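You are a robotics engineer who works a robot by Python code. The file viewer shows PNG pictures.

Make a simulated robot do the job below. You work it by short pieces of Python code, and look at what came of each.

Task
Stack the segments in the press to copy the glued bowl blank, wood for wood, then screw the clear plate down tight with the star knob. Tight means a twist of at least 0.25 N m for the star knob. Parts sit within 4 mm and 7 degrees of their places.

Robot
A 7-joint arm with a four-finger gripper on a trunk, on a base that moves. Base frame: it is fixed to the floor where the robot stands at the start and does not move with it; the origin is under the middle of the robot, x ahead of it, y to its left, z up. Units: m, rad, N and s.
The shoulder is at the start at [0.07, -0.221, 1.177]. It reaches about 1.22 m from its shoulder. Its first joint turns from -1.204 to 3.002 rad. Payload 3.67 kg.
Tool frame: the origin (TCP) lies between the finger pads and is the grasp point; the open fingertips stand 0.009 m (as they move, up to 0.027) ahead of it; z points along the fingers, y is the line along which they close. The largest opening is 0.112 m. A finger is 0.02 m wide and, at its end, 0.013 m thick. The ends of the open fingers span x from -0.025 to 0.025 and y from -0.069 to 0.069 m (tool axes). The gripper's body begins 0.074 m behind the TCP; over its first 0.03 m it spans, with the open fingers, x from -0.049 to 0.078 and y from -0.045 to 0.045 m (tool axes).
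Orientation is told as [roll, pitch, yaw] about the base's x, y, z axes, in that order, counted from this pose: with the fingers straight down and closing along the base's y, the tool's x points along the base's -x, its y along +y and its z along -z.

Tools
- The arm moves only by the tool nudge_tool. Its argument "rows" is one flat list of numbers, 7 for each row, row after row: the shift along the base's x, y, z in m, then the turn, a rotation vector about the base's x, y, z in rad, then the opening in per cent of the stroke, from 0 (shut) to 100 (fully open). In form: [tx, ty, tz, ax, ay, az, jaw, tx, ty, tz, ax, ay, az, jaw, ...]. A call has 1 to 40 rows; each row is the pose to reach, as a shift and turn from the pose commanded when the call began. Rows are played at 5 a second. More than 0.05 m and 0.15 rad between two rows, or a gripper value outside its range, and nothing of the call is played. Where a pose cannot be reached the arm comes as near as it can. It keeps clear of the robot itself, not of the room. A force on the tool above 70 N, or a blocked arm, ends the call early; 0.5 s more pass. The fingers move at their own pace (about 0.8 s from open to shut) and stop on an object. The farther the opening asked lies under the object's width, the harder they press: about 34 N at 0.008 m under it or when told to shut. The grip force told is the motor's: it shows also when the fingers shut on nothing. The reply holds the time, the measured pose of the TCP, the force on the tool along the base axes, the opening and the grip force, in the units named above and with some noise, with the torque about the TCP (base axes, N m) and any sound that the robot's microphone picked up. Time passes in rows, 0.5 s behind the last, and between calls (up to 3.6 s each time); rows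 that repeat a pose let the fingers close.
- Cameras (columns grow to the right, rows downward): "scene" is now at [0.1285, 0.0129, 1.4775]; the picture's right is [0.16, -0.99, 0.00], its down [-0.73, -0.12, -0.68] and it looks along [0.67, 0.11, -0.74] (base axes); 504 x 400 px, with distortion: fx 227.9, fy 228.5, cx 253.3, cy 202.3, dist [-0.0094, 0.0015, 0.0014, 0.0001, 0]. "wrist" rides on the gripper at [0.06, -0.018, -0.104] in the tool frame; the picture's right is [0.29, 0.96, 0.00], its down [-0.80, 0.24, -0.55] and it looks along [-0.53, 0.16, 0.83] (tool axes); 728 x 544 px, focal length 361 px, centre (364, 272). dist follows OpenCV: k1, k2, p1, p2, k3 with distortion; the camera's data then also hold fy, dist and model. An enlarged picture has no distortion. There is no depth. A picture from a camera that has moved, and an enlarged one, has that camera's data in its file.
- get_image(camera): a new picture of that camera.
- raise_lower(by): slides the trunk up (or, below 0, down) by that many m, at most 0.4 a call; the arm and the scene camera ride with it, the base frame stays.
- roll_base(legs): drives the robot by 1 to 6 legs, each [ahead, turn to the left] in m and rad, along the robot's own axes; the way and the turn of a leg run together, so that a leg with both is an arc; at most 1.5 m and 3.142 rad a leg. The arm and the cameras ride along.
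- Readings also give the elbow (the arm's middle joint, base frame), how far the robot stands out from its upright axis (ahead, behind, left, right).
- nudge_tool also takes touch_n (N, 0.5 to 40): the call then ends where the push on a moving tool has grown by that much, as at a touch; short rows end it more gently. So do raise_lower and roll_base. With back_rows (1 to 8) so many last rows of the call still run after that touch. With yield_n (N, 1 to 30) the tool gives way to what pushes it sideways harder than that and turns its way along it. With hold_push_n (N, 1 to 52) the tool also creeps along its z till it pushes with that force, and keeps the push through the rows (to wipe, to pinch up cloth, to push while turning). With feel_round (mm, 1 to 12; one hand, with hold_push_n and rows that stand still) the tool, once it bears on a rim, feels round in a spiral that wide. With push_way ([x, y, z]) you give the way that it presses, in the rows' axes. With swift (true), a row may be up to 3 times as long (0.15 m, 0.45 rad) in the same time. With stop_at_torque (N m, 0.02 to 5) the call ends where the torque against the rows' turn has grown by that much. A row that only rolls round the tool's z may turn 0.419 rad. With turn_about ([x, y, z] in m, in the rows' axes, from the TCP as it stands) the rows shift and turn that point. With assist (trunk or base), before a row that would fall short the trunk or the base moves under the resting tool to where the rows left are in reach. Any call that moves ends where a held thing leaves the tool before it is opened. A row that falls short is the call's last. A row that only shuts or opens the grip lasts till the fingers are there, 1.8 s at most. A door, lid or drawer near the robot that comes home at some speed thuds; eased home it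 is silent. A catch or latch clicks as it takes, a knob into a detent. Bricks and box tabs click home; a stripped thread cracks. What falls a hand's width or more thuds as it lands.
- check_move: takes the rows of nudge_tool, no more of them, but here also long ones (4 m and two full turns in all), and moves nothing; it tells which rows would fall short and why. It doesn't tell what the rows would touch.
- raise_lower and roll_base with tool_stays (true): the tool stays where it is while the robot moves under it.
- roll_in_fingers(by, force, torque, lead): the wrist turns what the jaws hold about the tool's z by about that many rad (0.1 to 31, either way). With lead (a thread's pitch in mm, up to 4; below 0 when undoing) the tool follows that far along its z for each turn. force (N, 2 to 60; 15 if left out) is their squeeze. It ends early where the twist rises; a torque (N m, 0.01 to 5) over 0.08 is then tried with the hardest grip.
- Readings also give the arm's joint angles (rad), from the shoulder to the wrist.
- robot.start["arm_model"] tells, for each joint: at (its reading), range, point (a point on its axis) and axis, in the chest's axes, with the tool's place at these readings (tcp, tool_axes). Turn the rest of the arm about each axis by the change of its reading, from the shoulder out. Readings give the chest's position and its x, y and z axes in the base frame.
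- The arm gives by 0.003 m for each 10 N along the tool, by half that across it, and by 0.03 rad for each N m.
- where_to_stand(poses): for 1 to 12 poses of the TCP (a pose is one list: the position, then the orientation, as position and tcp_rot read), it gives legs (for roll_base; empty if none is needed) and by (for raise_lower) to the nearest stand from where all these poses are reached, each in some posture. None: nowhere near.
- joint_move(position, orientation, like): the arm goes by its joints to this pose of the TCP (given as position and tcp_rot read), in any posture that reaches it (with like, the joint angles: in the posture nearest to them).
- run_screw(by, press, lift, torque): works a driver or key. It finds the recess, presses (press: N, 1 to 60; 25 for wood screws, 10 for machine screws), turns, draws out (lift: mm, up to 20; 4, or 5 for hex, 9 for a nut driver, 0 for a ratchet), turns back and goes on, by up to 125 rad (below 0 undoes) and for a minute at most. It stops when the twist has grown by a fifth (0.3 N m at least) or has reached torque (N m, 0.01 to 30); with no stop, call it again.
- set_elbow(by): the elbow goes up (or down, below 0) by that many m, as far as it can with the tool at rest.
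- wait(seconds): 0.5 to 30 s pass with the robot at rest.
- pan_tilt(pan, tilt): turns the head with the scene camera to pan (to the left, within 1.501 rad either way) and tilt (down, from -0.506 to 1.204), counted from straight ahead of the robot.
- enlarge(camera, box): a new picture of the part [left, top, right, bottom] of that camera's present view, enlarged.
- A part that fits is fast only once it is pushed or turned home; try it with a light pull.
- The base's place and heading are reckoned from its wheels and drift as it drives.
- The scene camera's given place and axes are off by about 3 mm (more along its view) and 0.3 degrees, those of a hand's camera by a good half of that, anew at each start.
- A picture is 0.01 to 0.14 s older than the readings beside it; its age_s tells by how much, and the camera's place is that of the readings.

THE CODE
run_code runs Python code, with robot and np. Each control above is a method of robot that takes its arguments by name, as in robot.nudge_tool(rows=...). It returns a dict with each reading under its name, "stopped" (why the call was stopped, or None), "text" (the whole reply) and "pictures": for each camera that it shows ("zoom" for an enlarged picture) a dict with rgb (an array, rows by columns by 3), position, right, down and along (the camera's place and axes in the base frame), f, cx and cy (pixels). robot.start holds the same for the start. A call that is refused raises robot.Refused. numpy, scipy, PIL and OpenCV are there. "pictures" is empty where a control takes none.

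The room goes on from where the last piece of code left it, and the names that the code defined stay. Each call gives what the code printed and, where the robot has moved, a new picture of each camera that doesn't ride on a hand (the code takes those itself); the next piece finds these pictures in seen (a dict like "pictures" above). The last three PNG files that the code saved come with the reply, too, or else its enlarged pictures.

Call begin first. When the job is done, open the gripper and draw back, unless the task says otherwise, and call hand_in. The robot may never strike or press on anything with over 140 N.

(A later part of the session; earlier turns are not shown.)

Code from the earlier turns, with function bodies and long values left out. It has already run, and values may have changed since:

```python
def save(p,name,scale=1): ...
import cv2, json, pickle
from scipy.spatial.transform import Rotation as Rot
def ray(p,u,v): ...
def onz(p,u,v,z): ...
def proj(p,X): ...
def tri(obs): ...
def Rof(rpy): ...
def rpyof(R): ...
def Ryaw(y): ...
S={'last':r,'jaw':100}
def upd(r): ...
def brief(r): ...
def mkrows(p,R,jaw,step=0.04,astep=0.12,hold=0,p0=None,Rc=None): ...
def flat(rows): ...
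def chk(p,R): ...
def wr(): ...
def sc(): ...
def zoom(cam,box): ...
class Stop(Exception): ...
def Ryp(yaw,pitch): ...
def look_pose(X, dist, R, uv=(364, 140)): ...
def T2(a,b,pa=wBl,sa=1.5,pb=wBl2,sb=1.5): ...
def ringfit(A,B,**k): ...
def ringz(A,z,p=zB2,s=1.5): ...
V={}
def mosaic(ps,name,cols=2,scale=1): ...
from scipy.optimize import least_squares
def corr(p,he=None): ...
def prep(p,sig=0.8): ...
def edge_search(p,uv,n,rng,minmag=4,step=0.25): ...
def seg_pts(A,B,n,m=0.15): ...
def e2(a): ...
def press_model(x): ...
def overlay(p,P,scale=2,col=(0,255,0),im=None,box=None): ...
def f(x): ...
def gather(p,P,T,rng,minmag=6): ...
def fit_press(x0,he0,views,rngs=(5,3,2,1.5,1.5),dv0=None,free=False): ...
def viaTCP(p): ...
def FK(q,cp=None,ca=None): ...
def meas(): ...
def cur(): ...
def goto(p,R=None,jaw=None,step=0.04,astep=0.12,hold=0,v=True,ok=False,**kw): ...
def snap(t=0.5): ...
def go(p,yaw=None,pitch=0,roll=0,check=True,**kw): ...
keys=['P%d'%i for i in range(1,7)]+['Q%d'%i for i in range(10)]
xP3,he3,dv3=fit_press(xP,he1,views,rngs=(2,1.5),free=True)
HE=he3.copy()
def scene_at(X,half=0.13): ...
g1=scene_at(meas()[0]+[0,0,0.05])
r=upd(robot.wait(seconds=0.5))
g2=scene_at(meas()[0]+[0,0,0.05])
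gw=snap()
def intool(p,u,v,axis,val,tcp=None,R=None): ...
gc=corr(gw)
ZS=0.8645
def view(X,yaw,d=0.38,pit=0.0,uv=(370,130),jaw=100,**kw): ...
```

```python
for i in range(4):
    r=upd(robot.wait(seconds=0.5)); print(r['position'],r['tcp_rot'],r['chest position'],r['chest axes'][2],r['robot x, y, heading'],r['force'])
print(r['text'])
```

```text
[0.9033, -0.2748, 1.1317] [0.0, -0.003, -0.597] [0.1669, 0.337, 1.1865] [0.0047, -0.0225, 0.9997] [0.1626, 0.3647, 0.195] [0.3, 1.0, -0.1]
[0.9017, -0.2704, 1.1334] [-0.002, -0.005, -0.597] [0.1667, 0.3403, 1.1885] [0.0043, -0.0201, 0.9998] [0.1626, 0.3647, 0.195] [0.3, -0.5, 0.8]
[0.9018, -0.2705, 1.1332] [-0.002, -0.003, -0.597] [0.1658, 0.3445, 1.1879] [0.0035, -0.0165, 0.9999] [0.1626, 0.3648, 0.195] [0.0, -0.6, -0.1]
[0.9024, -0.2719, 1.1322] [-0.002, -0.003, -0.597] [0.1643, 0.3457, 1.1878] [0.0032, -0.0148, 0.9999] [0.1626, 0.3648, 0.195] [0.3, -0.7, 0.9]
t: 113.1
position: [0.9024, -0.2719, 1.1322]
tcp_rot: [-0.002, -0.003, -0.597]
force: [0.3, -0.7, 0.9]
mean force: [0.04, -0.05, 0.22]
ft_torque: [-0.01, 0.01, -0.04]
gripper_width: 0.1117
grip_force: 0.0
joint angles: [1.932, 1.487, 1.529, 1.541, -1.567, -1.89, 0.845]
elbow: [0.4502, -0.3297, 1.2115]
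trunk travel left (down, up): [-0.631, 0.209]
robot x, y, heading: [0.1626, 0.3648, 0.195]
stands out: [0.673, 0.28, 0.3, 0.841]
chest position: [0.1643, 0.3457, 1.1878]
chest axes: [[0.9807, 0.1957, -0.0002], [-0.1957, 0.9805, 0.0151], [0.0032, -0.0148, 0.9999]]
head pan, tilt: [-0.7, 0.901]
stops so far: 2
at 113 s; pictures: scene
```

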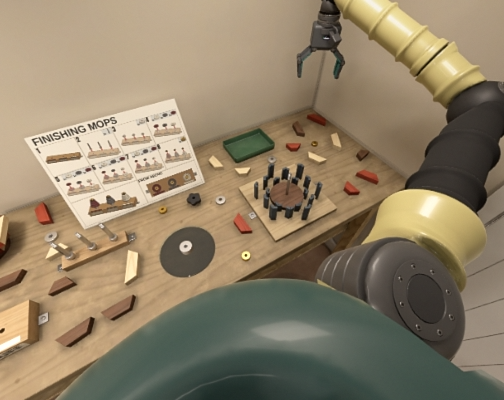

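```python
S['cmd']=None
V['S2']=snap()
r=go([0.72,0.08,1.13],0.0,step=0.025,ok=True); r=upd(robot.wait(seconds=1.5)); print(r['text'])
```

```text
t 117.4 p [0.7198 0.0813 1.1311] rot [ 0.005  0.003 -0.006] F [-0.8, -0.2, 0.8] T [0.0, 0.0, -0.02] w 0.1117 g 0.1 stop: None
t: 118.9
position: [0.7198, 0.0816, 1.1311]
tcp_rot: [0.005, 0.003, -0.006]
force: [-1.2, 0.8, -0.1]
mean force: [0.08, -0.13, 0.05]
ft_torque: [0.02, 0.0, 0.02]
gripper_width: 0.1117
grip_force: 0.1
joint angles: [2.047, 1.41, 1.477, 2.281, -1.258, -1.799, 1.107]
elbow: [0.477, -0.3143, 1.2298]
trunk travel left (down, up): [-0.631, 0.209]
robot x, y, heading: [0.1626, 0.3648, 0.195]
stands out: [0.554, 0.28, 0.3, 0.813]
chest position: [0.1616, 0.3637, 1.1794]
chest axes: [[0.9807, 0.1957, -0.0001], [-0.1957, 0.9807, 0.0007], [0.0003, -0.0006, 1.0]]
head pan, tilt: [-0.7, 0.901]
stops so far: 2
at 119 s; pictures: scene
```

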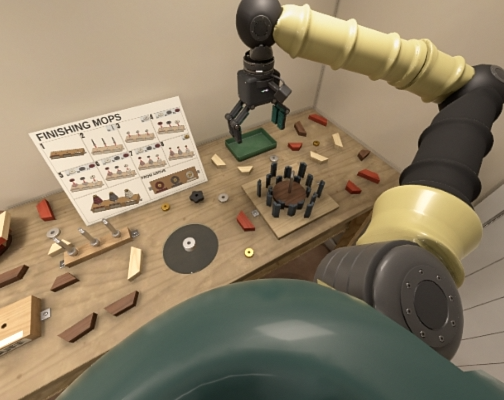

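```python
gmask=np.ones((544,728),np.uint8)
cv2.fillPoly(gmask,[(np.array([(0,195),(110,200),(235,155),(318,175),(312,400),(262,480),(330,495),(400,545),(420,580),(800,650),(720,495),(780,400),(830,325),(890,345),(990,450),(1092,470),(1092,816),(0,816)])/1.5).astype(np.int32)],0)
def rect(ps,x0,x1,y0,y1,res=0.001,z=None,grid=True,usemask=True):
    z=ZS if z is None else z
    xs=np.arange(x1,x0,-res); ys=np.arange(y1,y0,-res); X,Y=np.meshgrid(xs,ys,indexing='ij'); P=np.stack([X.ravel(),Y.ravel(),np.full(X.size,z)],1)
    out=np.zeros(X.shape+(3,),np.uint8); best=np.full(X.shape,-1.)
    for p in ps:
        c=corr(p); uv=proj(c,P).reshape(X.shape+(2,)).astype(np.float32)
        im=cv2.remap(np.asarray(p['rgb']).astype(np.uint8),uv[...,0],uv[...,1],cv2.INTER_CUBIC)
        m=cv2.remap(gmask if usemask else gmask*0+1,uv[...,0],uv[...,1],cv2.INTER_NEAREST)>0
        d=P-c['position']; m&=(d@c['along']>0.05).reshape(X.shape); w=(-d[:,2]/np.linalg.norm(d,axis=1)).reshape(X.shape)
        sel=m&(w>best); out[sel]=im[sel]; best[sel]=w[sel]
    if grid:
        for x in np.arange(np.ceil(x0*10)/10,x1,0.1):
            r_=int(round((x1-x)/res)); cv2.line(out,(0,r_),(12,r_),(0,0,255),1); cv2.putText(out,'%.1f'%x,(14,r_+4),0,0.45,(0,0,255),1)
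        for y in np.arange(np.ceil(y0*10)/10,y1,0.1):
            c_=int(round((y1-y)/res)); cv2.line(out,(c_,0),(c_,12),(0,0,255),1); cv2.putText(out,'%.1f'%y,(c_-12,26),0,0.45,(0,0,255),1)
    return out
def lean(r=None):
    r=S['last'] if r is None else r; return float(np.hypot(*r['chest axes'][2][:2]))
_goto2=goto
def goto(p,R=None,**kw):
    r=_goto2(p,R,**kw)
    if lean(r)>0.004: print('LEAN',r['chest axes'][2]); raise Stop('lean')
    if 'leant' in r['text']: print(r['text']); raise Stop('leant')
    return r
V['S5']=view([0.66,0.33],0.6); V['S6']=view([0.62,0.60],1.0); V['S7']=view([0.78,0.72],1.0); V['S8']=view([0.93,0.70],0.8); print(lean())
M=rect([V[k] for k in ['S1','S2','S5','S6','S7','S8','P2','P6','Q3','Q5','P3','Q8']],0.45,1.15,-0.55,1.05); save({'rgb':M},'a.png')
```

```text
[0.654 0.313 1.132] [1.958, 0.92, 1.585, 2.37, -1.171, -1.63, 1.066] [0.6627, -0.1588, 1.3158]
[0.621 0.582 1.132] [1.913, 0.326, 1.607, 2.075, -1.216, -1.541, 0.953] [0.7645, 0.1225, 1.3534]
[0.781 0.702 1.132] [1.862, 0.136, 1.552, 1.559, -1.278, -1.595, 0.625] [0.7685, 0.225, 1.332]
[0.927 0.682 1.132] [1.841, 0.122, 1.508, 1.237, -1.302, -1.637, 0.517] [0.7707, 0.2318, 1.3171]
0.0001
at 127 s; pictures: scene, a.png
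```

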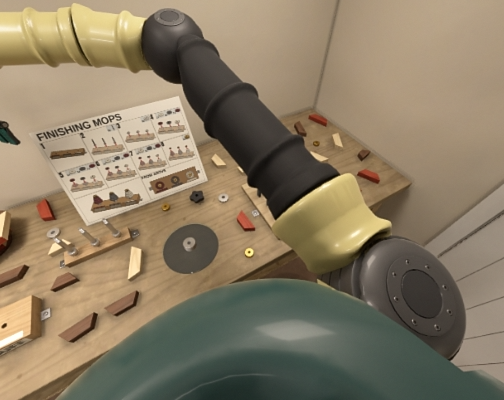

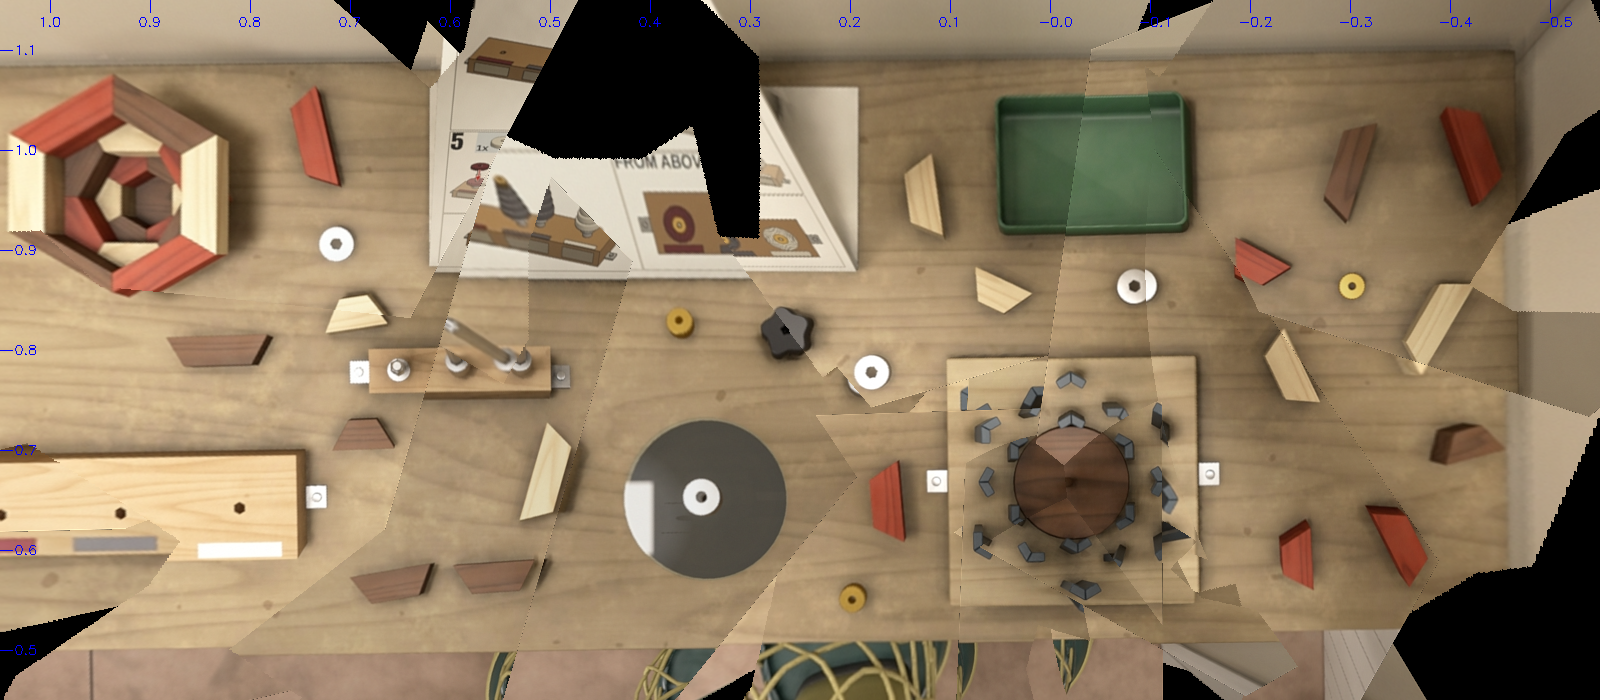

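```python
T30=np.tan(np.pi/6)
# segment pose: (x,y) = middle of the trapezoid's mid-line, th = direction of the outward normal (towards the long side)
def seg_corners(x,y,th,Ln,w,z):
    c=np.array([x,y,z]); n=e2(th); t=e2(th+np.pi/2); li=Ln-2*w*T30
    return np.array([c+n*w/2-t*Ln/2,c+n*w/2+t*Ln/2,c-n*w/2+t*li/2,c-n*w/2-t*li/2])
def poly_pts(Cn,sp=0.004,m=0.1):
    P=[];T=[]
    for i in range(len(Cn)):
        A,B=Cn[i],Cn[(i+1)%len(Cn)]; p_,t_=seg_pts(A,B,(14,7,9,7)[i],m); P.append(p_);T.append(t_)
    return np.vstack(P),np.vstack(T)
def visible(p,P,mask=None):
    mask=gmask if mask is None else mask
    if ((P-p['position'])@p['along']).min()<0.03: return False
    uv=proj(p,P)
    if (uv<4).any() or (uv[:,0]>723).any() or (uv[:,1]>539).any(): return False
    return mask[uv[:,1].astype(int),uv[:,0].astype(int)].all()
def fit_seg(x0,views,free=(0,1,2),rngs=(5,3,2,1.5)):
    x=np.array(x0,float); free=list(free); cs=[corr(v) for v in views]
    for v,c in zip(views,cs): c['sm']=prep(v)
    for rng in rngs:
        P,T=poly_pts(seg_corners(*x)); ob=[gather(c,P,T,rng,3) for c in cs]
        def f(y):
            xx=x.copy(); xx[free]=y; P,_=poly_pts(seg_corners(*xx))
            return np.concatenate([((proj(c,P[ok])-q[ok])*n[ok]).sum(1) for c,(q,n,ok) in zip(cs,ob)])
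        s=least_squares(f,x[free],x_scale=0.01,loss='cauchy',f_scale=0.5,max_nfev=15); x[free]=s.x
    return x,np.median(abs(s.fun)),len(s.fun)
raw={'R_i':((317,87),(341,186),(290,120)),'W_j':((167,337),(268,335),(220,365)),'M_k':((326,333),(387,325),(355,297)),'W_l':((334,449),(396,448),(365,420)),
'M_m':((548,423),(520,520),(570,480)),'W_n':((351,578),(430,563),(400,600)),'W_o':((456,566),(538,560),(500,590)),'R_p':((898,461),(906,541),(872,505)),
'M_r':((931,154),(944,237),(908,200)),'M_q':((975,267),(1031,294),(990,305)),'R_c':((1238,238),(1291,267),(1250,280)),'M_e':((1283,329),(1319,401),(1275,380)),
'W_a':((1376,123),(1347,219),(1335,165)),'R_b':((1441,120),(1478,203),(1490,150)),'M_d':((1470,283),(1422,373),(1420,315)),'W_f':((1445,463),(1503,443),(1465,427)),
'R_h':((1309,523),(1313,588),(1283,556)),'R_g':((1370,508),(1411,585),(1415,535))}
def m2w(c,r_): return np.array([1.15-r_*0.001,1.05-c*0.001])
SEG={}
allv=[k for k in V if k[0] in 'PQS']
for k,(a,b,c) in raw.items():
    a,b,c=m2w(*a),m2w(*b),m2w(*c); t=(b-a)/np.linalg.norm(b-a); n=np.array([t[1],-t[0]]); n*=np.sign(n@((a+b)/2-c))
    x0=np.r_[(a+b)/2-n*0.0145,np.arctan2(n[1],n[0]),np.linalg.norm(b-a),0.029,ZS]
    vs=[kk for kk in allv if visible(corr(V[kk]),seg_corners(*x0))]
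    if not vs: SEG[k]=x0; print(k,'no view',x0); continue
    x,e,n_=fit_seg(x0,[V[kk] for kk in vs],free=(0,1,2,3,4,5) if len(vs)>=3 else (0,1,2,3,4))
    SEG[k]=x; print(k,x,round(e,2),vs)
```

```text
R_i [ 1.0125  0.7382 -1.3458  0.1014  0.0299  0.8645] 0.04 ['S8']
W_j [0.8011 0.8329 0.0305 0.1022 0.0301 0.863 ] 0.18 ['S6', 'S7', 'S8']
M_k [ 0.8382  0.6955 -2.987   0.0639  0.03    0.8636] 0.27 ['S5', 'S7', 'S8']
W_l [ 0.7156  0.6867 -3.1104  0.0613  0.0298  0.8645] 0.15 ['S6', 'S7']
M_m [0.6751 0.5027 1.2949 0.102  0.03   0.8645] 0.19 ['S5', 'S6']
W_n [0.5652 0.658  0.1715 0.083  0.0312 0.8645] 0.07 ['S6']
W_o [0.5735 0.5524 0.0658 0.0911 0.0314 0.8645] 0.09 ['S6']
R_p [ 0.6475  0.1645 -1.4843  0.0818  0.0297  0.8648] 0.25 ['P5', 'P6', 'Q1', 'Q2', 'Q5']
M_r [ 0.9543  0.1284 -1.4315  0.0827  0.0304  0.8645] 0.29 ['Q0', 'S1']
M_q [ 0.8575  0.0537 -0.4397  0.0645  0.0303  0.8616] 0.66 ['P3', 'Q0', 'Q6', 'S1']
R_c [ 0.8845 -0.2047 -0.4987  0.0632  0.0302  0.8615] 0.42 ['P1', 'P2', 'Q7', 'Q8', 'S1', 'S2']
M_e [ 0.7783 -0.237  -1.1258  0.083   0.0302  0.8647] 0.26 ['P1', 'P2', 'Q7', 'Q8']
W_a [ 0.9834 -0.2974 -1.8663  0.1013  0.0295  0.8645] 0.1 ['S2']
R_b [ 0.992  -0.4246  1.9108  0.0974  0.0399  0.8645] 0.08 ['S2']
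M_d [ 0.8265 -0.3838 -2.1034  0.1028  0.0304  0.8645] 0.03 ['Q8']
W_f [ 0.7104 -0.4209 -2.883   0.0629  0.0366  0.8645] 0.07 ['Q8']
R_h [ 0.5892 -0.2472 -1.5113  0.0626  0.0298  0.8616] 0.34 ['P3', 'Q3', 'Q4', 'Q5', 'Q8']
R_g [ 0.6086 -0.3508  2.037   0.0892  0.0301  0.8645] 0.11 ['Q8']
at 127 s; pictures: none, as the robot has not moved
```

```python
LN={1:0.0626,2:0.0824,3:0.102}
size={'M_k':1,'W_l':1,'M_q':1,'R_c':1,'W_f':1,'R_h':1,'W_n':2,'W_o':2,'R_p':2,'M_r':2,'M_e':2,'R_g':2,'R_i':3,'W_j':3,'M_m':3,'W_a':3,'M_d':3,'R_b':3}
for k in SEG: SEG[k][3]=LN[size[k]]; SEG[k][4]=0.030; SEG[k][5]=0.8638
def JW(w): return w/0.112*100
def probe(dz,touch=3,step=0.002):
    p0,R=cur(); return goto(p0+[0,0,dz],R,step=step,touch_n=touch,ok=True,v=False)
r=go([0.74,0.45,1.08],0.6,jaw=26.5)
r=go([0.745,0.225,1.05],0.0); r=go([0.745,0.225,0.95],0.0)
w=snap(); im=overlay(corr(w),np.array([[0.745+dx,0.225+dy,0.844] for dx in(-.025,0,.025) for dy in (-.028,-.015,.015,.028)]),1.5); save({'rgb':im},'a.png')
```

```text
t 129.5 p [0.7367 0.4505 1.083 ] rot [ 0.001 -0.002  0.599] F [0.8, -0.8, -0.9] T [0.01, 0.02, 0.0] w 0.0298 g 0.1 stop: None
t 131.8 p [0.7442 0.2284 1.0508] rot [-0.003  0.    -0.004] F [-0.1, -0.6, -0.6] T [0.0, 0.0, -0.02] w 0.0298 g 0.1 stop: None
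t 133.1 p [0.7449 0.2238 0.9489] rot [-0.003  0.    -0.004] F [0.4, -0.5, 1.0] T [-0.03, 0.0, -0.02] w 0.0298 g 0.1 stop: None
at 134 s; pictures: scene, a.png
```

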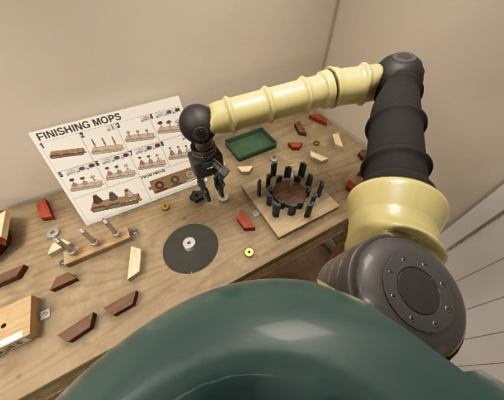

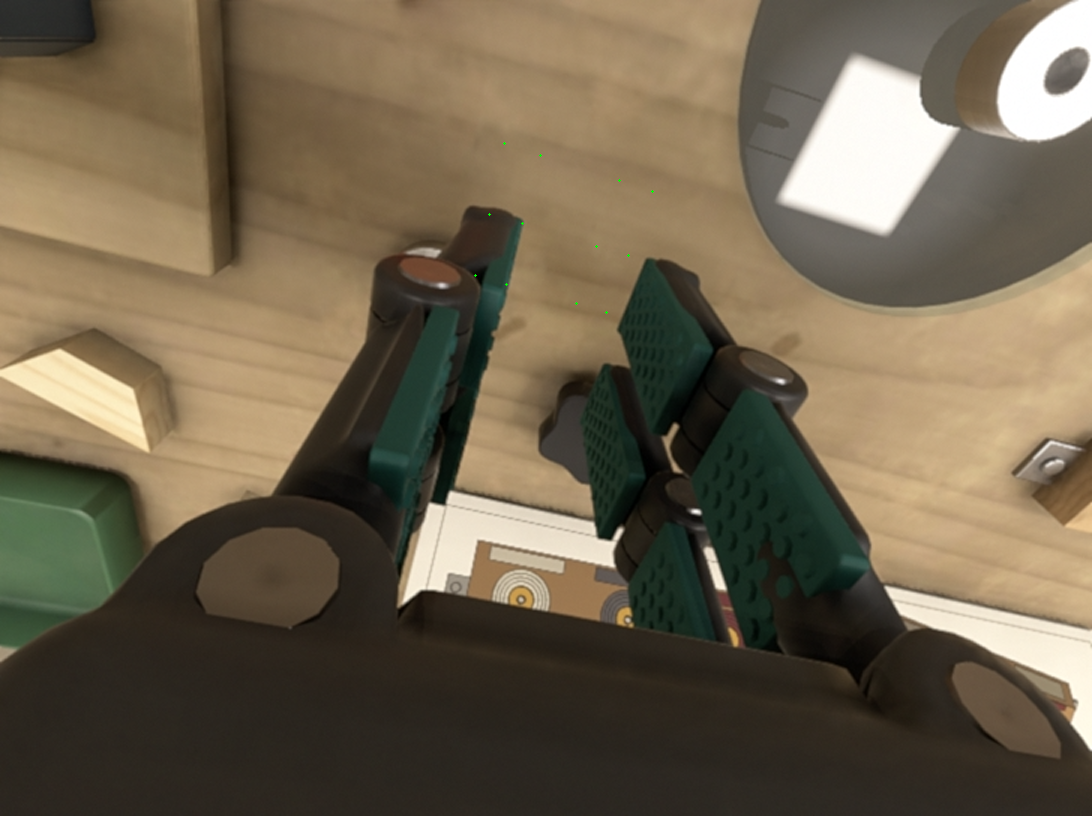

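```python
r=go([0.715,0.225,0.882],0.0)
r=probe(-0.02,3,0.001); print(r['text'])
r=upd(robot.wait(seconds=1)); print(r['position'],r['mean force'])
for dz in (-0.001,-0.001,0.002,0.001,0.001):
    r=goto(cur()[0]+[0,0,dz],hold=3,v=False); print(S['cmd'][0],r['position'],r.get('mean force'),r['ft_torque'])
r=go([0.715,0.225,1.0],0.0)
```

```text
t 134.4 p [0.7159 0.2254 0.881 ] rot [-0.004 -0.002 -0.004] F [0.4, 0.1, -0.2] T [-0.01, -0.02, 0.0] w 0.0298 g 0.1 stop: None
t 138.3 p [0.7148 0.2265 0.8676] rot [-0.003  0.    -0.004] F [-0.1, 0.1, 0.5] T [0.01, 0.01, 0.02] w 0.0298 g 0.1 stop: stopped in row 17: the force on the tool changed by as much as was asked; the commanded pose now lies on the row's line, as far along as the tool got
t: 138.3
position: [0.7148, 0.2265, 0.8676]
tcp_rot: [-0.003, 0.0, -0.004]
force: [-0.1, 0.1, 0.5]
ft_torque: [0.01, 0.01, 0.02]
gripper_width: 0.0298
grip_force: 0.1
joint angles: [1.67, 1.115, 1.23, 2.347, -1.717, -1.363, 1.442]
elbow: [0.6162, -0.2309, 1.1956]
joints allow a turn about the tool's z of: [1.571, -4.363]
trunk travel left (down, up): [-0.628, 0.212]
robot x, y, heading: [0.1626, 0.3648, 0.195]
stands out: [0.571, 0.28, 0.3, 0.757]
chest position: [0.1621, 0.3637, 1.1807]
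chest axes: [[0.9807, 0.1957, -0.0001], [-0.1957, 0.9807, 0.0005], [0.0002, -0.0005, 1.0]]
head pan, tilt: [-0.7, 0.901]
stops so far: 2
stopped in row 17: the force on the tool changed by as much as was asked; the commanded pose now lies on the row's line, as far along as the tool got
[0.7149, 0.2265, 0.8676] [-0.17, 0.08, 0.7]
[0.7149 0.2265 0.8666] [0.715, 0.2267, 0.8676] [-1.22, -1.21, 3.27] [0.04, 0.01, 0.02]
[0.7149 0.2265 0.8656] [0.7149, 0.2267, 0.8676] [1.25, -1.39, 6.4] [0.01, 0.01, -0.04]
[0.7149 0.2265 0.8676] [0.7144, 0.2267, 0.8676] [0.32, 0.12, 1.23] [0.03, 0.02, -0.04]
[0.7149 0.2265 0.8686] [0.7145, 0.226, 0.867] [-0.16, 0.02, 0.0] [0.0, 0.01, -0.01]
[0.7149 0.2265 0.8696] [0.7153, 0.2268, 0.8693] [0.07, 0.01, -0.09] [0.03, -0.02, -0.01]
t 145.5 p [0.7155 0.2229 1.0007] rot [0.007 0.001 0.002] F [0.1, 0.0, -1.0] T [0.03, 0.02, -0.01] w 0.0298 g 0.0 stop: None
at 145 s; pictures: scene
```

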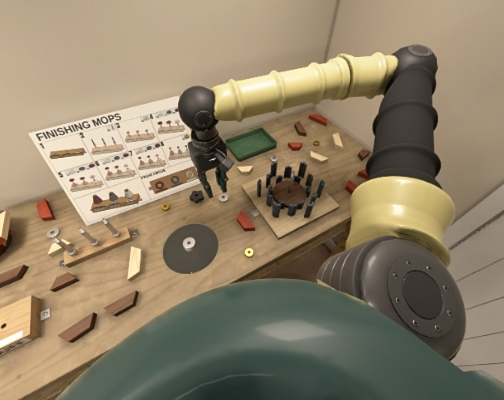

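```python
ZTIP=0.8677   # TCP z when tips touch the bench
ZS=0.863
for k in SEG: SEG[k][5]=ZS
def near_yaw(y,ref): return y+2*np.pi*round((ref-y)/(2*np.pi))
def crop(im,uv,h=200,w=None):
    w=h if w is None else w
    im=np.pad(im,((h,h),(w,w),(0,0))); u=int(np.clip(uv[0],0,im.shape[1]-2*w-1)); v=int(np.clip(uv[1],0,im.shape[0]-2*h-1)); return im[v:v+2*h,u:u+2*w]
def look_seg(k,yaw,z=0.97,name='a.png'):
    x=SEG[k]; r=go([x[0],x[1],z],yaw,jaw=100,v=False); w=snap(); 
    xn,e,n=fit_seg(x,[w],rngs=(10,6,3,2,1.5)); xf,e2_,_=fit_seg(xn,[w],free=(0,1,2,3,4),rngs=(2,1.5))
    print(k,xn[:3],'shift',((xn-x)[:3]*[1000,1000,57.3]).round(1),'err',round(e,2),n,'L,w',xf[3:5],'q',r['joint angles'])
    SEG[k]=xn; c=corr(w); im=overlay(c,poly_pts(seg_corners(*xn))[0],2); save({'rgb':im[:700,300:1200]},name); return w
yaw=near_yaw(SEG['M_q'][2]+np.pi/2,0.8)
r=go([0.8,0.12,1.05],yaw)
w=look_seg('M_q',yaw)
```

```text
t 148.4 p [0.799  0.1196 1.0513] rot [ 0.005 -0.003  1.131] F [-0.1, -0.1, 0.9] T [0.01, -0.01, 0.0] w 0.0298 g 0.0 stop: None
M_q [ 0.8558  0.0539 -0.4402] shift [-1.6  0.2 -0. ] err 0.17 37 L,w [0.0631 0.0301] q [1.74, 1.326, 1.384, 2.019, -1.538, -1.534, -0.248]
at 150 s; pictures: scene, a.png
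```

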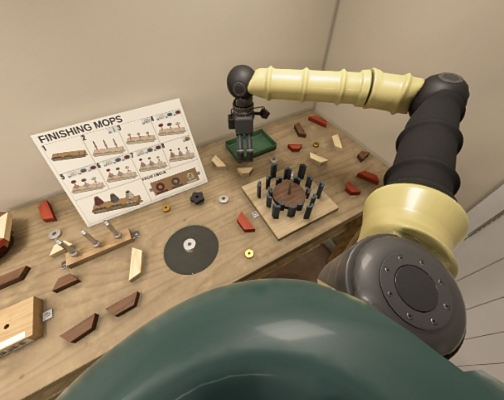

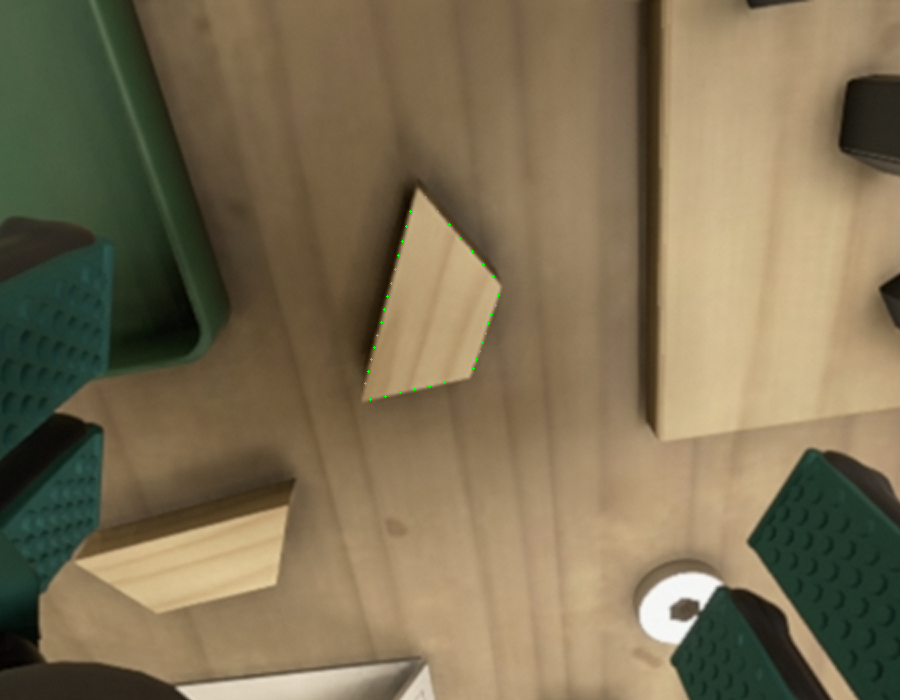

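```python
def settle(p,yaw,tol=0.0008,n=2,pitch=0,roll=0):
    p=np.array(p,float); Rt=Rof([roll,pitch,yaw])
    for i in range(n):
        pm,Rm=meas(); e=p-pm; er=Rot.from_matrix(Rt@Rm.T).as_rotvec()
        if np.abs(e).max()<tol and np.abs(er).max()<0.006: break
        pc,Rc=cur(); goto(pc+0.8*e,Rot.from_rotvec(0.7*er).as_matrix()@Rc,v=False)
    return meas()[0]-p
def grip(w,n=2):
    p,R=cur(); return goto(p,R,jaw=JW(w),hold=n,v=False)
x=SEG['M_q']
r=go([x[0],x[1],0.91],yaw,jaw=JW(0.044),hold=1)
r=go([x[0],x[1],ZTIP+0.012],yaw,step=0.006,touch_n=5)
print(settle([x[0],x[1],ZTIP+0.012],yaw))
w1=snap()
r=grip(0.024); brief(r)
w2=snap()
r=go([x[0],x[1],0.93],yaw,step=0.02)
w3=snap()
zz=zoom('wrist',[280,100,480,330]); g=scene_at(meas()[0],0.08)
mosaic([w1['rgb'][60:400,230:560],w2['rgb'][60:400,230:560],w3['rgb'][60:400,230:560]],'a.png',3,1.6); save(zz,'b.png',1.5); save(g,'c.png',2)
```

```text
t 151.1 p [0.8552 0.0535 0.9105] rot [0.006 0.003 1.132] F [0.0, 0.1, 0.3] T [0.03, -0.01, 0.0] w 0.0433 g 0.1 stop: None
t 152.7 p [0.8552 0.0532 0.8792] rot [0.006 0.003 1.132] F [0.1, 0.4, 0.4] T [0.01, 0.03, 0.01] w 0.0433 g 0.0 stop: None
[ 0.0008 -0.0001 -0.0005]
t 156.0 p [0.8558 0.0541 0.8784] rot [0.001 0.    1.124] F [-0.1, -0.2, 2.9] T [0.01, 0.01, -0.02] w 0.03 g 19.8 stop: None
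t 157.7 p [0.8547 0.0541 0.9305] rot [ 0.002 -0.001  1.132] F [0.9, -0.1, 0.6] T [0.01, 0.01, 0.0] w 0.03 g 19.9 stop: None
at 158 s; pictures: scene, a.png, b.png, c.png
```

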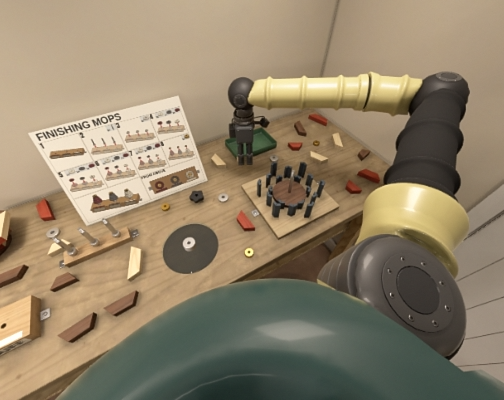

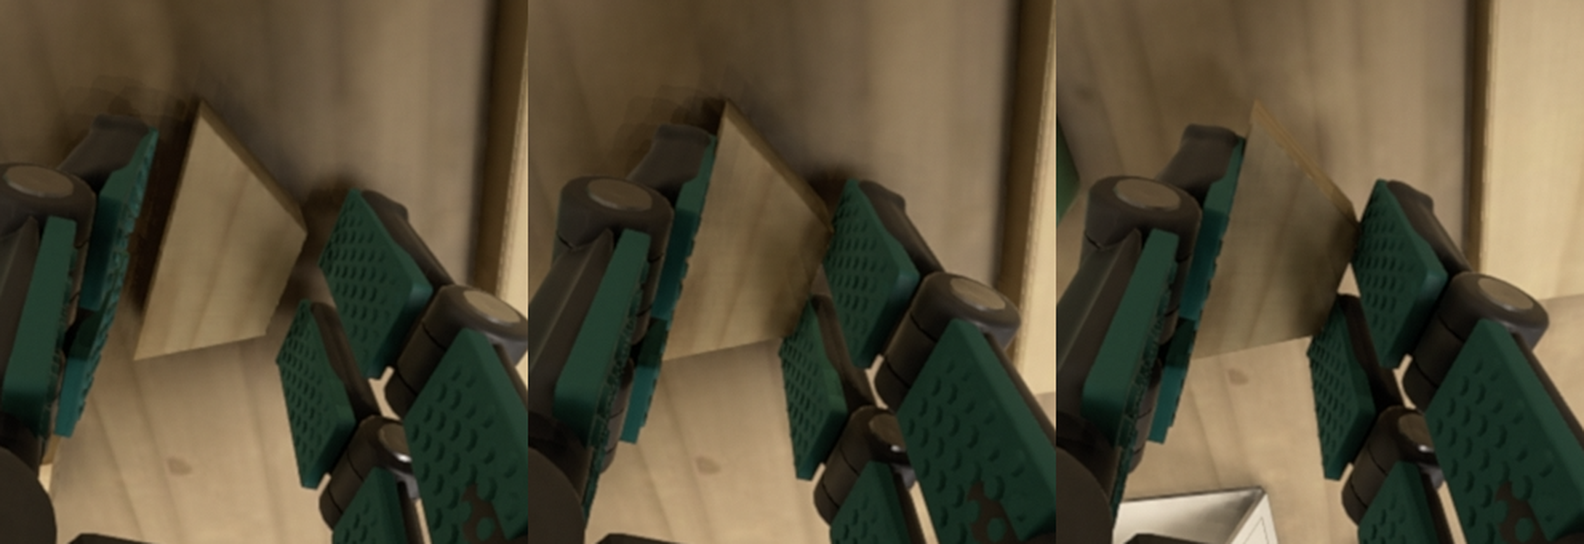

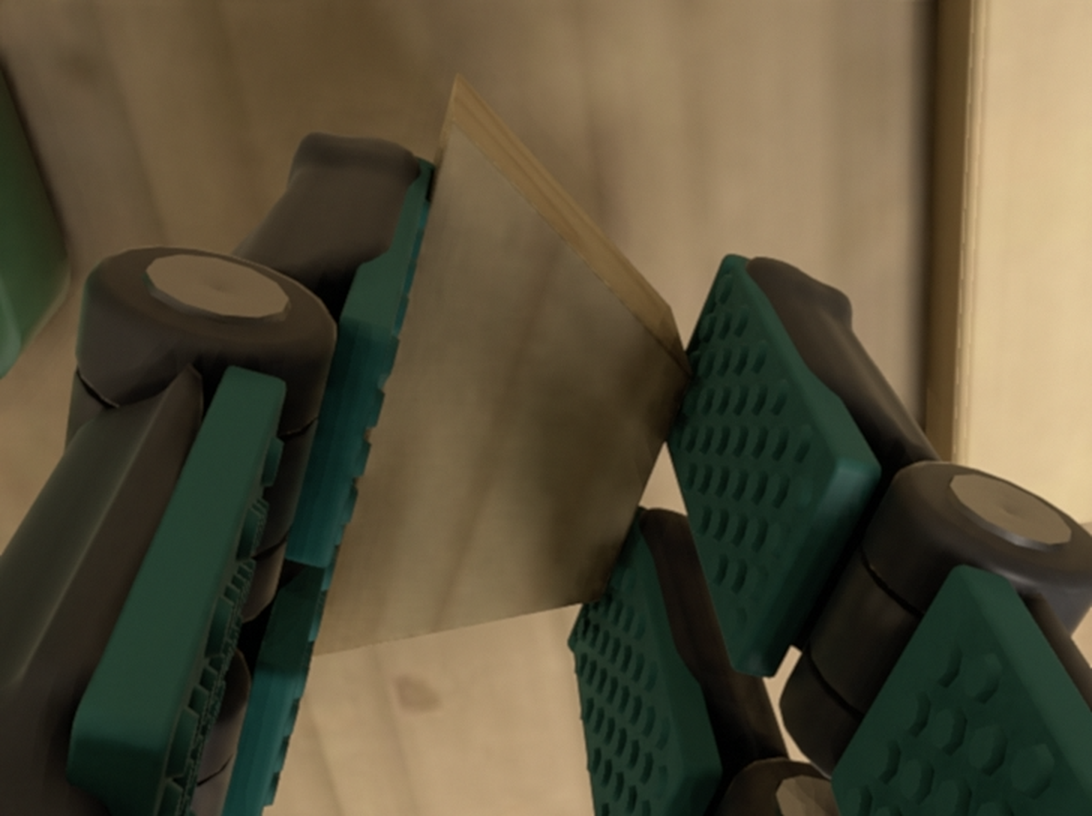

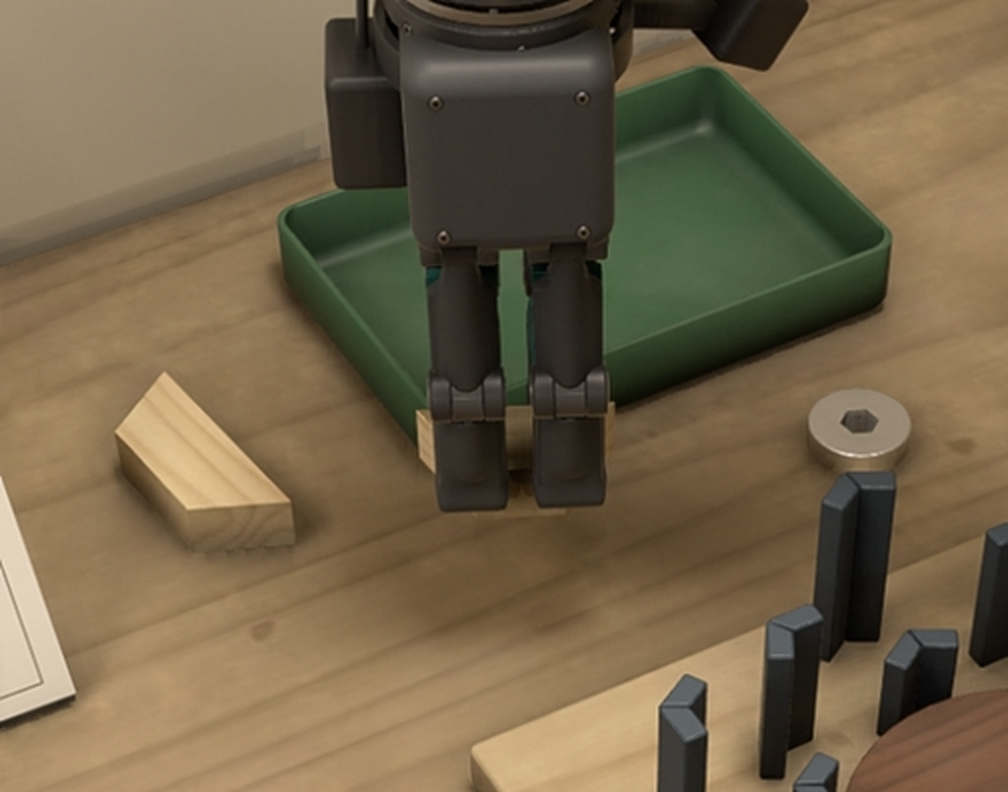

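```python
# calibrated camera in the tool frame (mean over calibration views)
D=[];Q=[]
for i,k in enumerate(keys):
    v=V[k]; c=corr(v,he3+dv3[i]); Rc=np.array([c['right'],c['down'],c['along']]).T
    D.append(v['R'].T@(c['position']-v['tcp'])); Q.append(v['R'].T@Rc)
RCT=Rot.from_matrix(np.array(Q)).mean().as_matrix(); PCT=np.mean(D,0); print(PCT,RCT)
def toolcam(p):
    q={k:p[k] for k in p}; q['position']=PCT.copy(); q['right'],q['down'],q['along']=RCT.T; return q
def hand_corners(h,s,Ln,w=0.03):
    # h = x,y,ztop,yaw,tilt about y ; s=+1: long side towards tool +y
    li=Ln-2*w*T30
    top=np.array([[Ln/2,s*w/2,0],[-Ln/2,s*w/2,0],[-li/2,-s*w/2,0],[li/2,-s*w/2,0]]); C=np.vstack([top,top+[0,0,0.02]])
    return Rot.from_rotvec([0,h[4],h[3]]).apply(C)+h[:3]
tz=toolcam(zz)
pts={0:(452,118),4:(458,74),3:(691,375),7:(668,307)}
def f(h):
    C=hand_corners(h,-1,0.0626); uv=proj(tz,C); res=[uv[i]-((np.array(p)+.5)/1.5-.5) for i,p in pts.items()]
    a,b=uv[1],uv[2]; n=np.array([-(b-a)[1],(b-a)[0]]); n/=np.linalg.norm(n)
    return np.r_[np.ravel(res),[(np.array(p)/1.5-a)@n for p in((320,654),(590,602))]]
s=least_squares(f,[0,0,0.017,0,0],x_scale=0.01); print(s.x,s.fun.round(1),zz['f'])
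```

```text
[ 0.0589 -0.0191 -0.1038] [[ 0.2854 -0.7956 -0.5344]
 [ 0.9584  0.2377  0.1579]
 [ 0.0014 -0.5573  0.8303]]
[ 0.0001  0.0005  0.0174 -0.0025 -0.0111] [ 0.4 -0.3 -0.7 -0.   0.3  0.8  0.1  0.2 -0.4  1.1] 853.8
at 158 s; pictures: none, as the robot has not moved
```

```python
PC=np.array([0.6687,-0.0213]); PH=0.012
ZD=0.8739; APO={1:0.0559,2:0.0729,3:0.0898}; ZP={1:0.8946,2:0.9145,3:0.9269}; PT=0.0075; PL=0.011
def ztop(ring): return ZD+0.02*ring
# everything about the press is kept in the press frame (origin on the rod, x turned by PH, same z)
def p2w(P):
    P=np.atleast_2d(P); return P@Rot.from_rotvec([0,0,PH]).as_matrix().T+[PC[0],PC[1],0]
def w2p(P):
    P=np.atleast_2d(P); return (P-[PC[0],PC[1],0])@Rot.from_rotvec([0,0,PH]).as_matrix()
def post_wings(ring):
    a=APO[ring]; o=np.pi/6 if ring==2 else 0; out=[]
    for k in range(6):
        al=o+k*np.pi/3; ci=a/np.cos(np.pi/6)*e2(al); co=(a+PT)/np.cos(np.pi/6)*e2(al)
        for s in(1,-1):
            wi=ci+PL*e2(al+s*(np.pi/6+np.pi/2)); out.append(np.array([ci,wi,wi+PT*e2(al+s*np.pi/6),co]))
    return out
WINGS={k:post_wings(k) for k in(1,2,3)}
PLACED={}   # (ring,deg) -> [x,y,th] in the press frame
def slot_pose(ring,deg,d=0.0012,t=0):
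    al=np.radians(deg); c=(APO[ring]-d-0.015)*e2(al)+t*e2(al+np.pi/2); return np.array([c[0],c[1],al])
def placed_corners(key,x=None):
    x=PLACED[key] if x is None else x; return seg_corners(x[0],x[1],x[2],LN[key[0]],0.03,ztop(key[0]))
def prisms():
    pr=[(w[:,:2],0.86,ZP[k]) for k in WINGS for w in WINGS[k]]
    pr+=[(placed_corners(k)[:,:2],ztop(k[0])-0.02,ztop(k[0])) for k in PLACED]
    pr.append((np.array([0.0055*e2(a)[:2] for a in np.arange(8)*np.pi/4]),0.86,0.978))
    return pr
def occluded(o,P,pr,grow=0.0):
    D=o-P; occ=np.zeros(len(P),bool); Ld=np.linalg.norm(D,axis=1)
    for poly,z0,z1 in pr:
        t0=np.maximum(0.0015/Ld,(z0-P[:,2])/D[:,2]); t1=np.minimum(1,(z1-P[:,2])/D[:,2]); c=poly.mean(0)
        for i in range(len(poly)):
            a,b=poly[i],poly[(i+1)%len(poly)]; n=np.array([(b-a)[1],-(b-a)[0]]); n/=np.linalg.norm(n); n*=np.sign(n@(a-c))
            num=(a-P[:,:2])@n+grow; den=D[:,:2]@n; den=np.where(abs(den)<1e-12,1e-12,den); t=num/den
            t1=np.where(den>0,np.minimum(t1,t),t1); t0=np.where(den<0,np.maximum(t0,t),t0)
        occ|=t1>t0
    return occ
gmask30=np.ones((544,728),np.uint8)
for poly in ([(466,207),(500,208),(524,221),(490,345),(445,500),(432,505),(400,600),(270,500),(368,345),(372,265),(410,252),(440,255)],[(648,257),(690,265),(735,343),(800,375),(808,410),(870,545),(905,625),(630,640),(612,555),(595,535),(580,415),(604,363),(628,365),(617,330)],[(0,670),(100,605),(150,540),(260,495),(400,560),(420,588),(850,665),(910,625),(990,640),(1092,720),(1092,816),(0,816)]):
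    cv2.fillPoly(gmask30,[(np.array(poly)/1.5).astype(np.int32)],0)
gmask30=cv2.erode(gmask30,np.ones((7,7),np.uint8))
def viewmask(w,held=None):
    m=(gmask30 if w['w']<0.036 else gmask).copy()
    if held is not None:
        uv=proj(toolcam(w),held); mm=np.ones_like(m); cv2.fillConvexPoly(mm,cv2.convexHull(uv.astype(np.int32)),0); m&=cv2.erode(mm,np.ones((9,9),np.uint8))
    return m
def fixed_edges():
    P=[];T=[]
    for k in WINGS:
        for w_ in WINGS[k]:
            for i,n in((0,5),(1,3),(2,6)):
                p_,t_=seg_pts(w_[i]+[0,0,ZP[k]],w_[i+1]+[0,0,ZP[k]],n,0.22);P.append(p_);T.append(t_)
    for a in np.linspace(0,2*np.pi,60,endpoint=False):
        P.append([0.0583*e2(a)+[0,0,ZD]]);T.append([e2(a+np.pi/2)])
    return np.vstack(P),np.vstack(T)
FP,FT=fixed_edges()
def presscam(w,d=np.zeros(6)):
    c=corr(w,HE+d); Rz=Rot.from_rotvec([0,0,-PH]).as_matrix()
    c['position']=w2p(c['position'])[0]
    for k in('right','down','along'): c[k]=Rz@c[k]
    c['sm']=prep(w); return c
def vis(c,P,m,pr):
    uv=proj(c,P); ok=(uv>3).all(1)&(uv[:,0]<724)&(uv[:,1]<540)&((P-c['position'])@c['along']>0.02)
    ok[ok]=m[uv[ok,1].astype(int),uv[ok,0].astype(int)]>0
    return ok&~occluded(c['position'],P,pr)
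def fit_cam(w,held=None,rngs=(6,4,2.5,1.5,1.5),sp=0.0012,sr=0.002):
    m=viewmask(w,held); pr=prisms(); d=np.zeros(6)
    for rng in rngs:
        c=presscam(w,d); v=vis(c,FP,m,pr); P=FP[v]; q,n,ok=gather(c,P,FT[v],rng,4); P,q,n=P[ok],q[ok],n[ok]
        f=lambda d: np.r_[((proj(presscam(w,d),P)-q)*n).sum(1),d[:3]/sp,d[3:]/sr]
        s=least_squares(f,d,x_scale=0.001,loss='soft_l1',f_scale=0.6,max_nfev=12); d=s.x
    c=presscam(w,d); c['mask']=m; c['err']=np.median(abs(s.fun[:-6])); c['n']=len(P); c['P']=P; c['d']=d
    Rc=np.array([c['right'],c['down'],c['along']]).T; c['Rt']=Rc@RCT.T; c['pt']=c['position']-c['Rt']@PCT
    return c
def held_state(c,H):
    C=hand_corners(H['h'],H['s'],LN[H['ring']])@c['Rt'].T+c['pt']; B=C[4:]; ctr=B.mean(0); t=B[0]-B[1]; th=np.arctan2(t[1],t[0]); nrm=(B[0]+B[1]-B[2]-B[3])
    th=th+np.pi/2 if e2(th+np.pi/2)@nrm>0 else th-np.pi/2
    return np.array([ctr[0],ctr[1],th]),ctr[2],C
def rel(ring,deg,x):
    al=np.radians(deg); return np.array([(APO[ring]-0.015-x[:2]@e2(al)[:2])*1000,x[:2]@e2(al+np.pi/2)[:2]*1000,np.degrees((x[2]-al+np.pi)%(2*np.pi)-np.pi)]).round(2)
def tcp_for(H,x,zb,tilt=0):
    yaw=near_yaw(x[2]+PH-H['s']*np.pi/2-H['h'][3]*-1*0,0.85); R=Rof([-H['s']*tilt,0,yaw])
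    B=hand_corners(H['h'],H['s'],LN[H['ring']])[4:].mean(0)
    return p2w([x[0],x[1],zb])[0]-R@B,yaw,-H['s']*tilt
H={'h':np.array([0.0001,0.0005,0.0174,0,0]),'s':-1,'ring':1,'name':'M_q'}
tgt=slot_pose(1,270,0.0012)
p,yaw,roll=tcp_for(H,slot_pose(1,270,-0.004),0.999,0.035); print(p,yaw,roll)
r=go([x[0],x[1],1.04],step=0.03)
r=go(p,yaw,roll=roll,step=0.03)
p,yaw,roll=tcp_for(H,slot_pose(1,270,-0.004),0.935,0.035); r=go(p,yaw,roll=roll,step=0.02)
w=snap(); c=fit_cam(w,hand_corners(H['h'],-1,LN[1])); st,zb,C=held_state(c,H); print(c['err'],c['n'],c['d']*1000,rel(1,270,st),zb)
im=overlay(c,c['P'],2); im=overlay(c,C,2,(255,0,0),im); save({'rgb':im[:900]},'a.png')
```

```text
[ 0.6694 -0.068   1.0364] 0.011999999999999567 0.035
t 159.5 p [0.8542 0.0542 1.0409] rot [ 0.002 -0.001  1.132] F [-0.2, 0.6, -0.5] T [-0.02, 0.01, -0.01] w 0.03 g 19.9 stop: None
t 161.9 p [ 0.6675 -0.0688  1.0341] rot [ 0.042 -0.004  0.015] F [-0.8, -0.5, -0.9] T [0.0, -0.02, 0.02] w 0.03 g 20.3 stop: None
t 163.2 p [ 0.6677 -0.0678  0.9724] rot [ 0.04  -0.002  0.016] F [-0.4, 0.3, -0.4] T [0.03, 0.01, -0.01] w 0.03 g 20.3 stop: None
0.2665797723022889 264 [-0.409  -1.719  -0.1982  0.404  -0.2186  2.4779] [-5.32 -0.29  0.15] 0.9348993300193731
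at 164 s; pictures: scene, a.png
```

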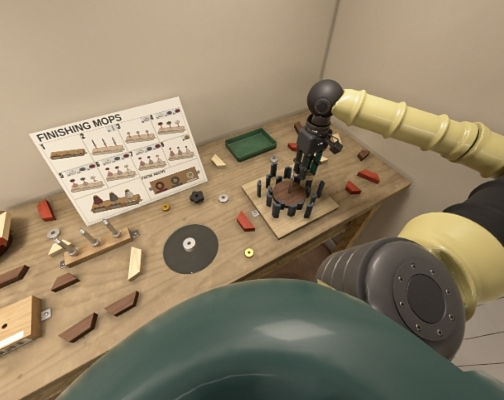

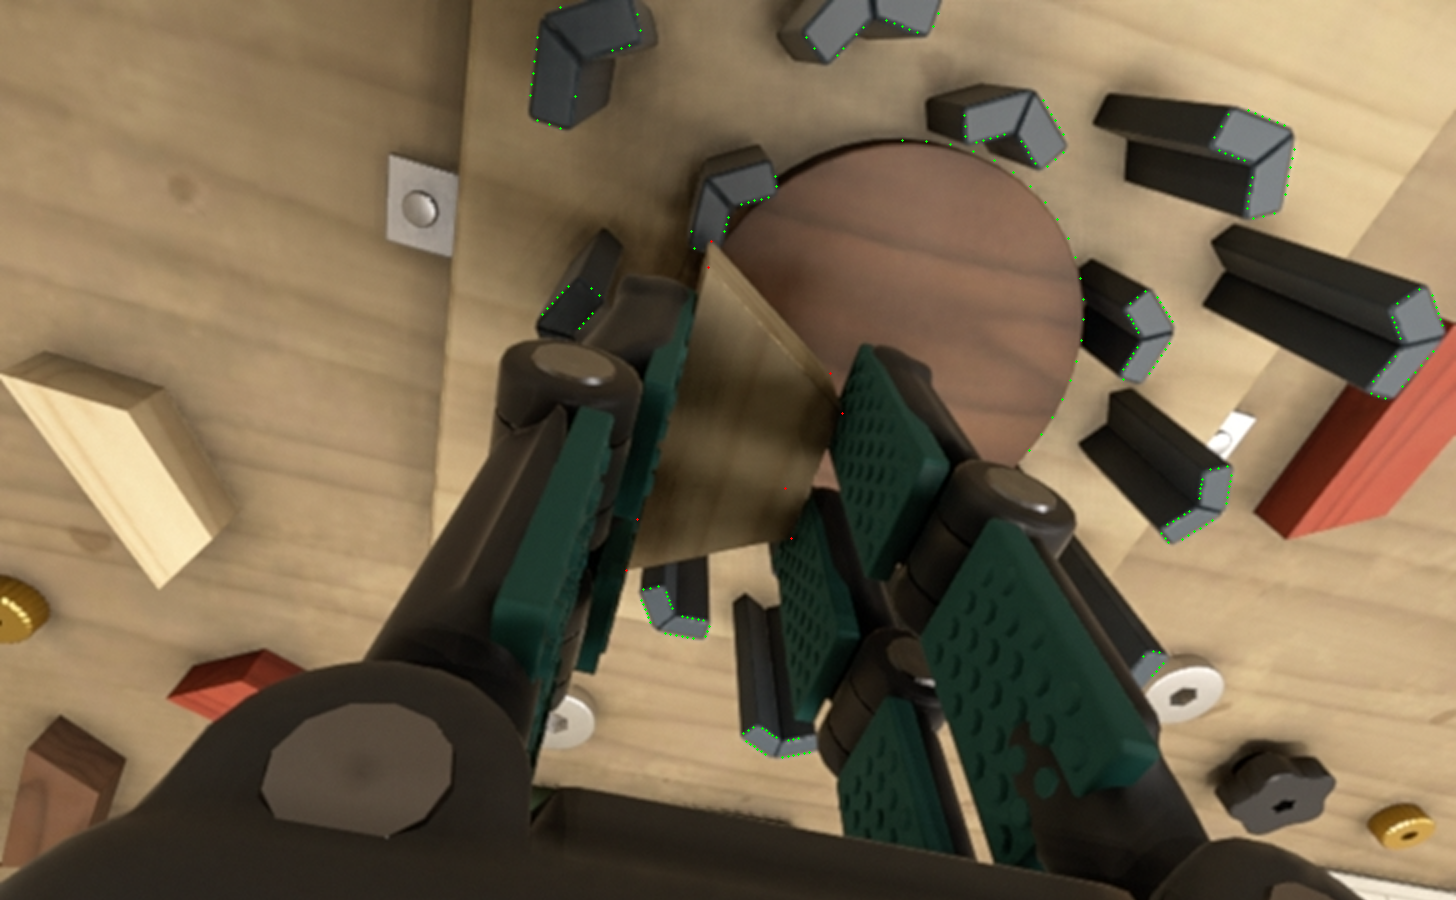

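```python
def observe(H):
    w=snap(); c=fit_cam(w,hand_corners(H['h'],H['s'],LN[H['ring']])); st,zb,C=held_state(c,H); c['C']=C; c['w0']=w; return st,zb,c
def shift_by(dp,dyaw=0,**kw):
    pc,Rc=cur(); S['yaw']+=dyaw
    return goto(pc+Rot.from_rotvec([0,0,PH]).apply(dp),Rot.from_rotvec([0,0,dyaw]).as_matrix()@Rc,v=False,**kw)
def servo(H,deg,tgt,zb,tol=0.00035,n=5,gain=0.85):
    for i in range(n+1):
        st,z,c=observe(H); e=tgt-st; e[2]=(e[2]+np.pi)%(2*np.pi)-np.pi
        print('  servo',rel(H['ring'],deg,st),'zb %.4f'%z,'err %.2f n %d'%(c['err'],c['n']),'F',S['last'].get('mean force'))
        if c['n']<60 or c['err']>0.6 or np.linalg.norm(e[:2])>0.012: raise Stop('poor fit')
        if (np.linalg.norm(e[:2])<tol and abs(e[2])<0.006 and abs(zb-z)<0.001) or i==n: break
        g=gain if np.linalg.norm(e[:2])<0.002 else 1
        shift_by([g*e[0],g*e[1],(zb-z) if abs(zb-z)>0.0005 else 0],gain*e[2] if abs(e[2])>0.003 else 0,step=0.005,touch_n=6)
    return st,z,c
def showc(c,name='a.png'):
    im=overlay(c,c['P'],2); 
    if 'C' in c: im=overlay(c,c['C'],2,(255,0,0),im)
    for k in PLACED: im=overlay(c,poly_pts(placed_corners(k))[0],2,(0,255,255),im)
    save({'rgb':im[:760,250:1400]},name)
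r=shift_by([0,0.003,-0.030],step=0.006,touch_n=5)
st,z,c=servo(H,270,tgt,ZP[1]+0.003); showc(c)
```

```text
servo [-1.25 -0.39  0.12] zb 0.9053 err 0.28 n 197 F [0.09, -0.05, -0.25]
  servo [ 1.22 -0.03  0.12] zb 0.8969 err 0.32 n 201 F [0.14, -0.05, -0.42]
at 167 s; pictures: scene, a.png
```

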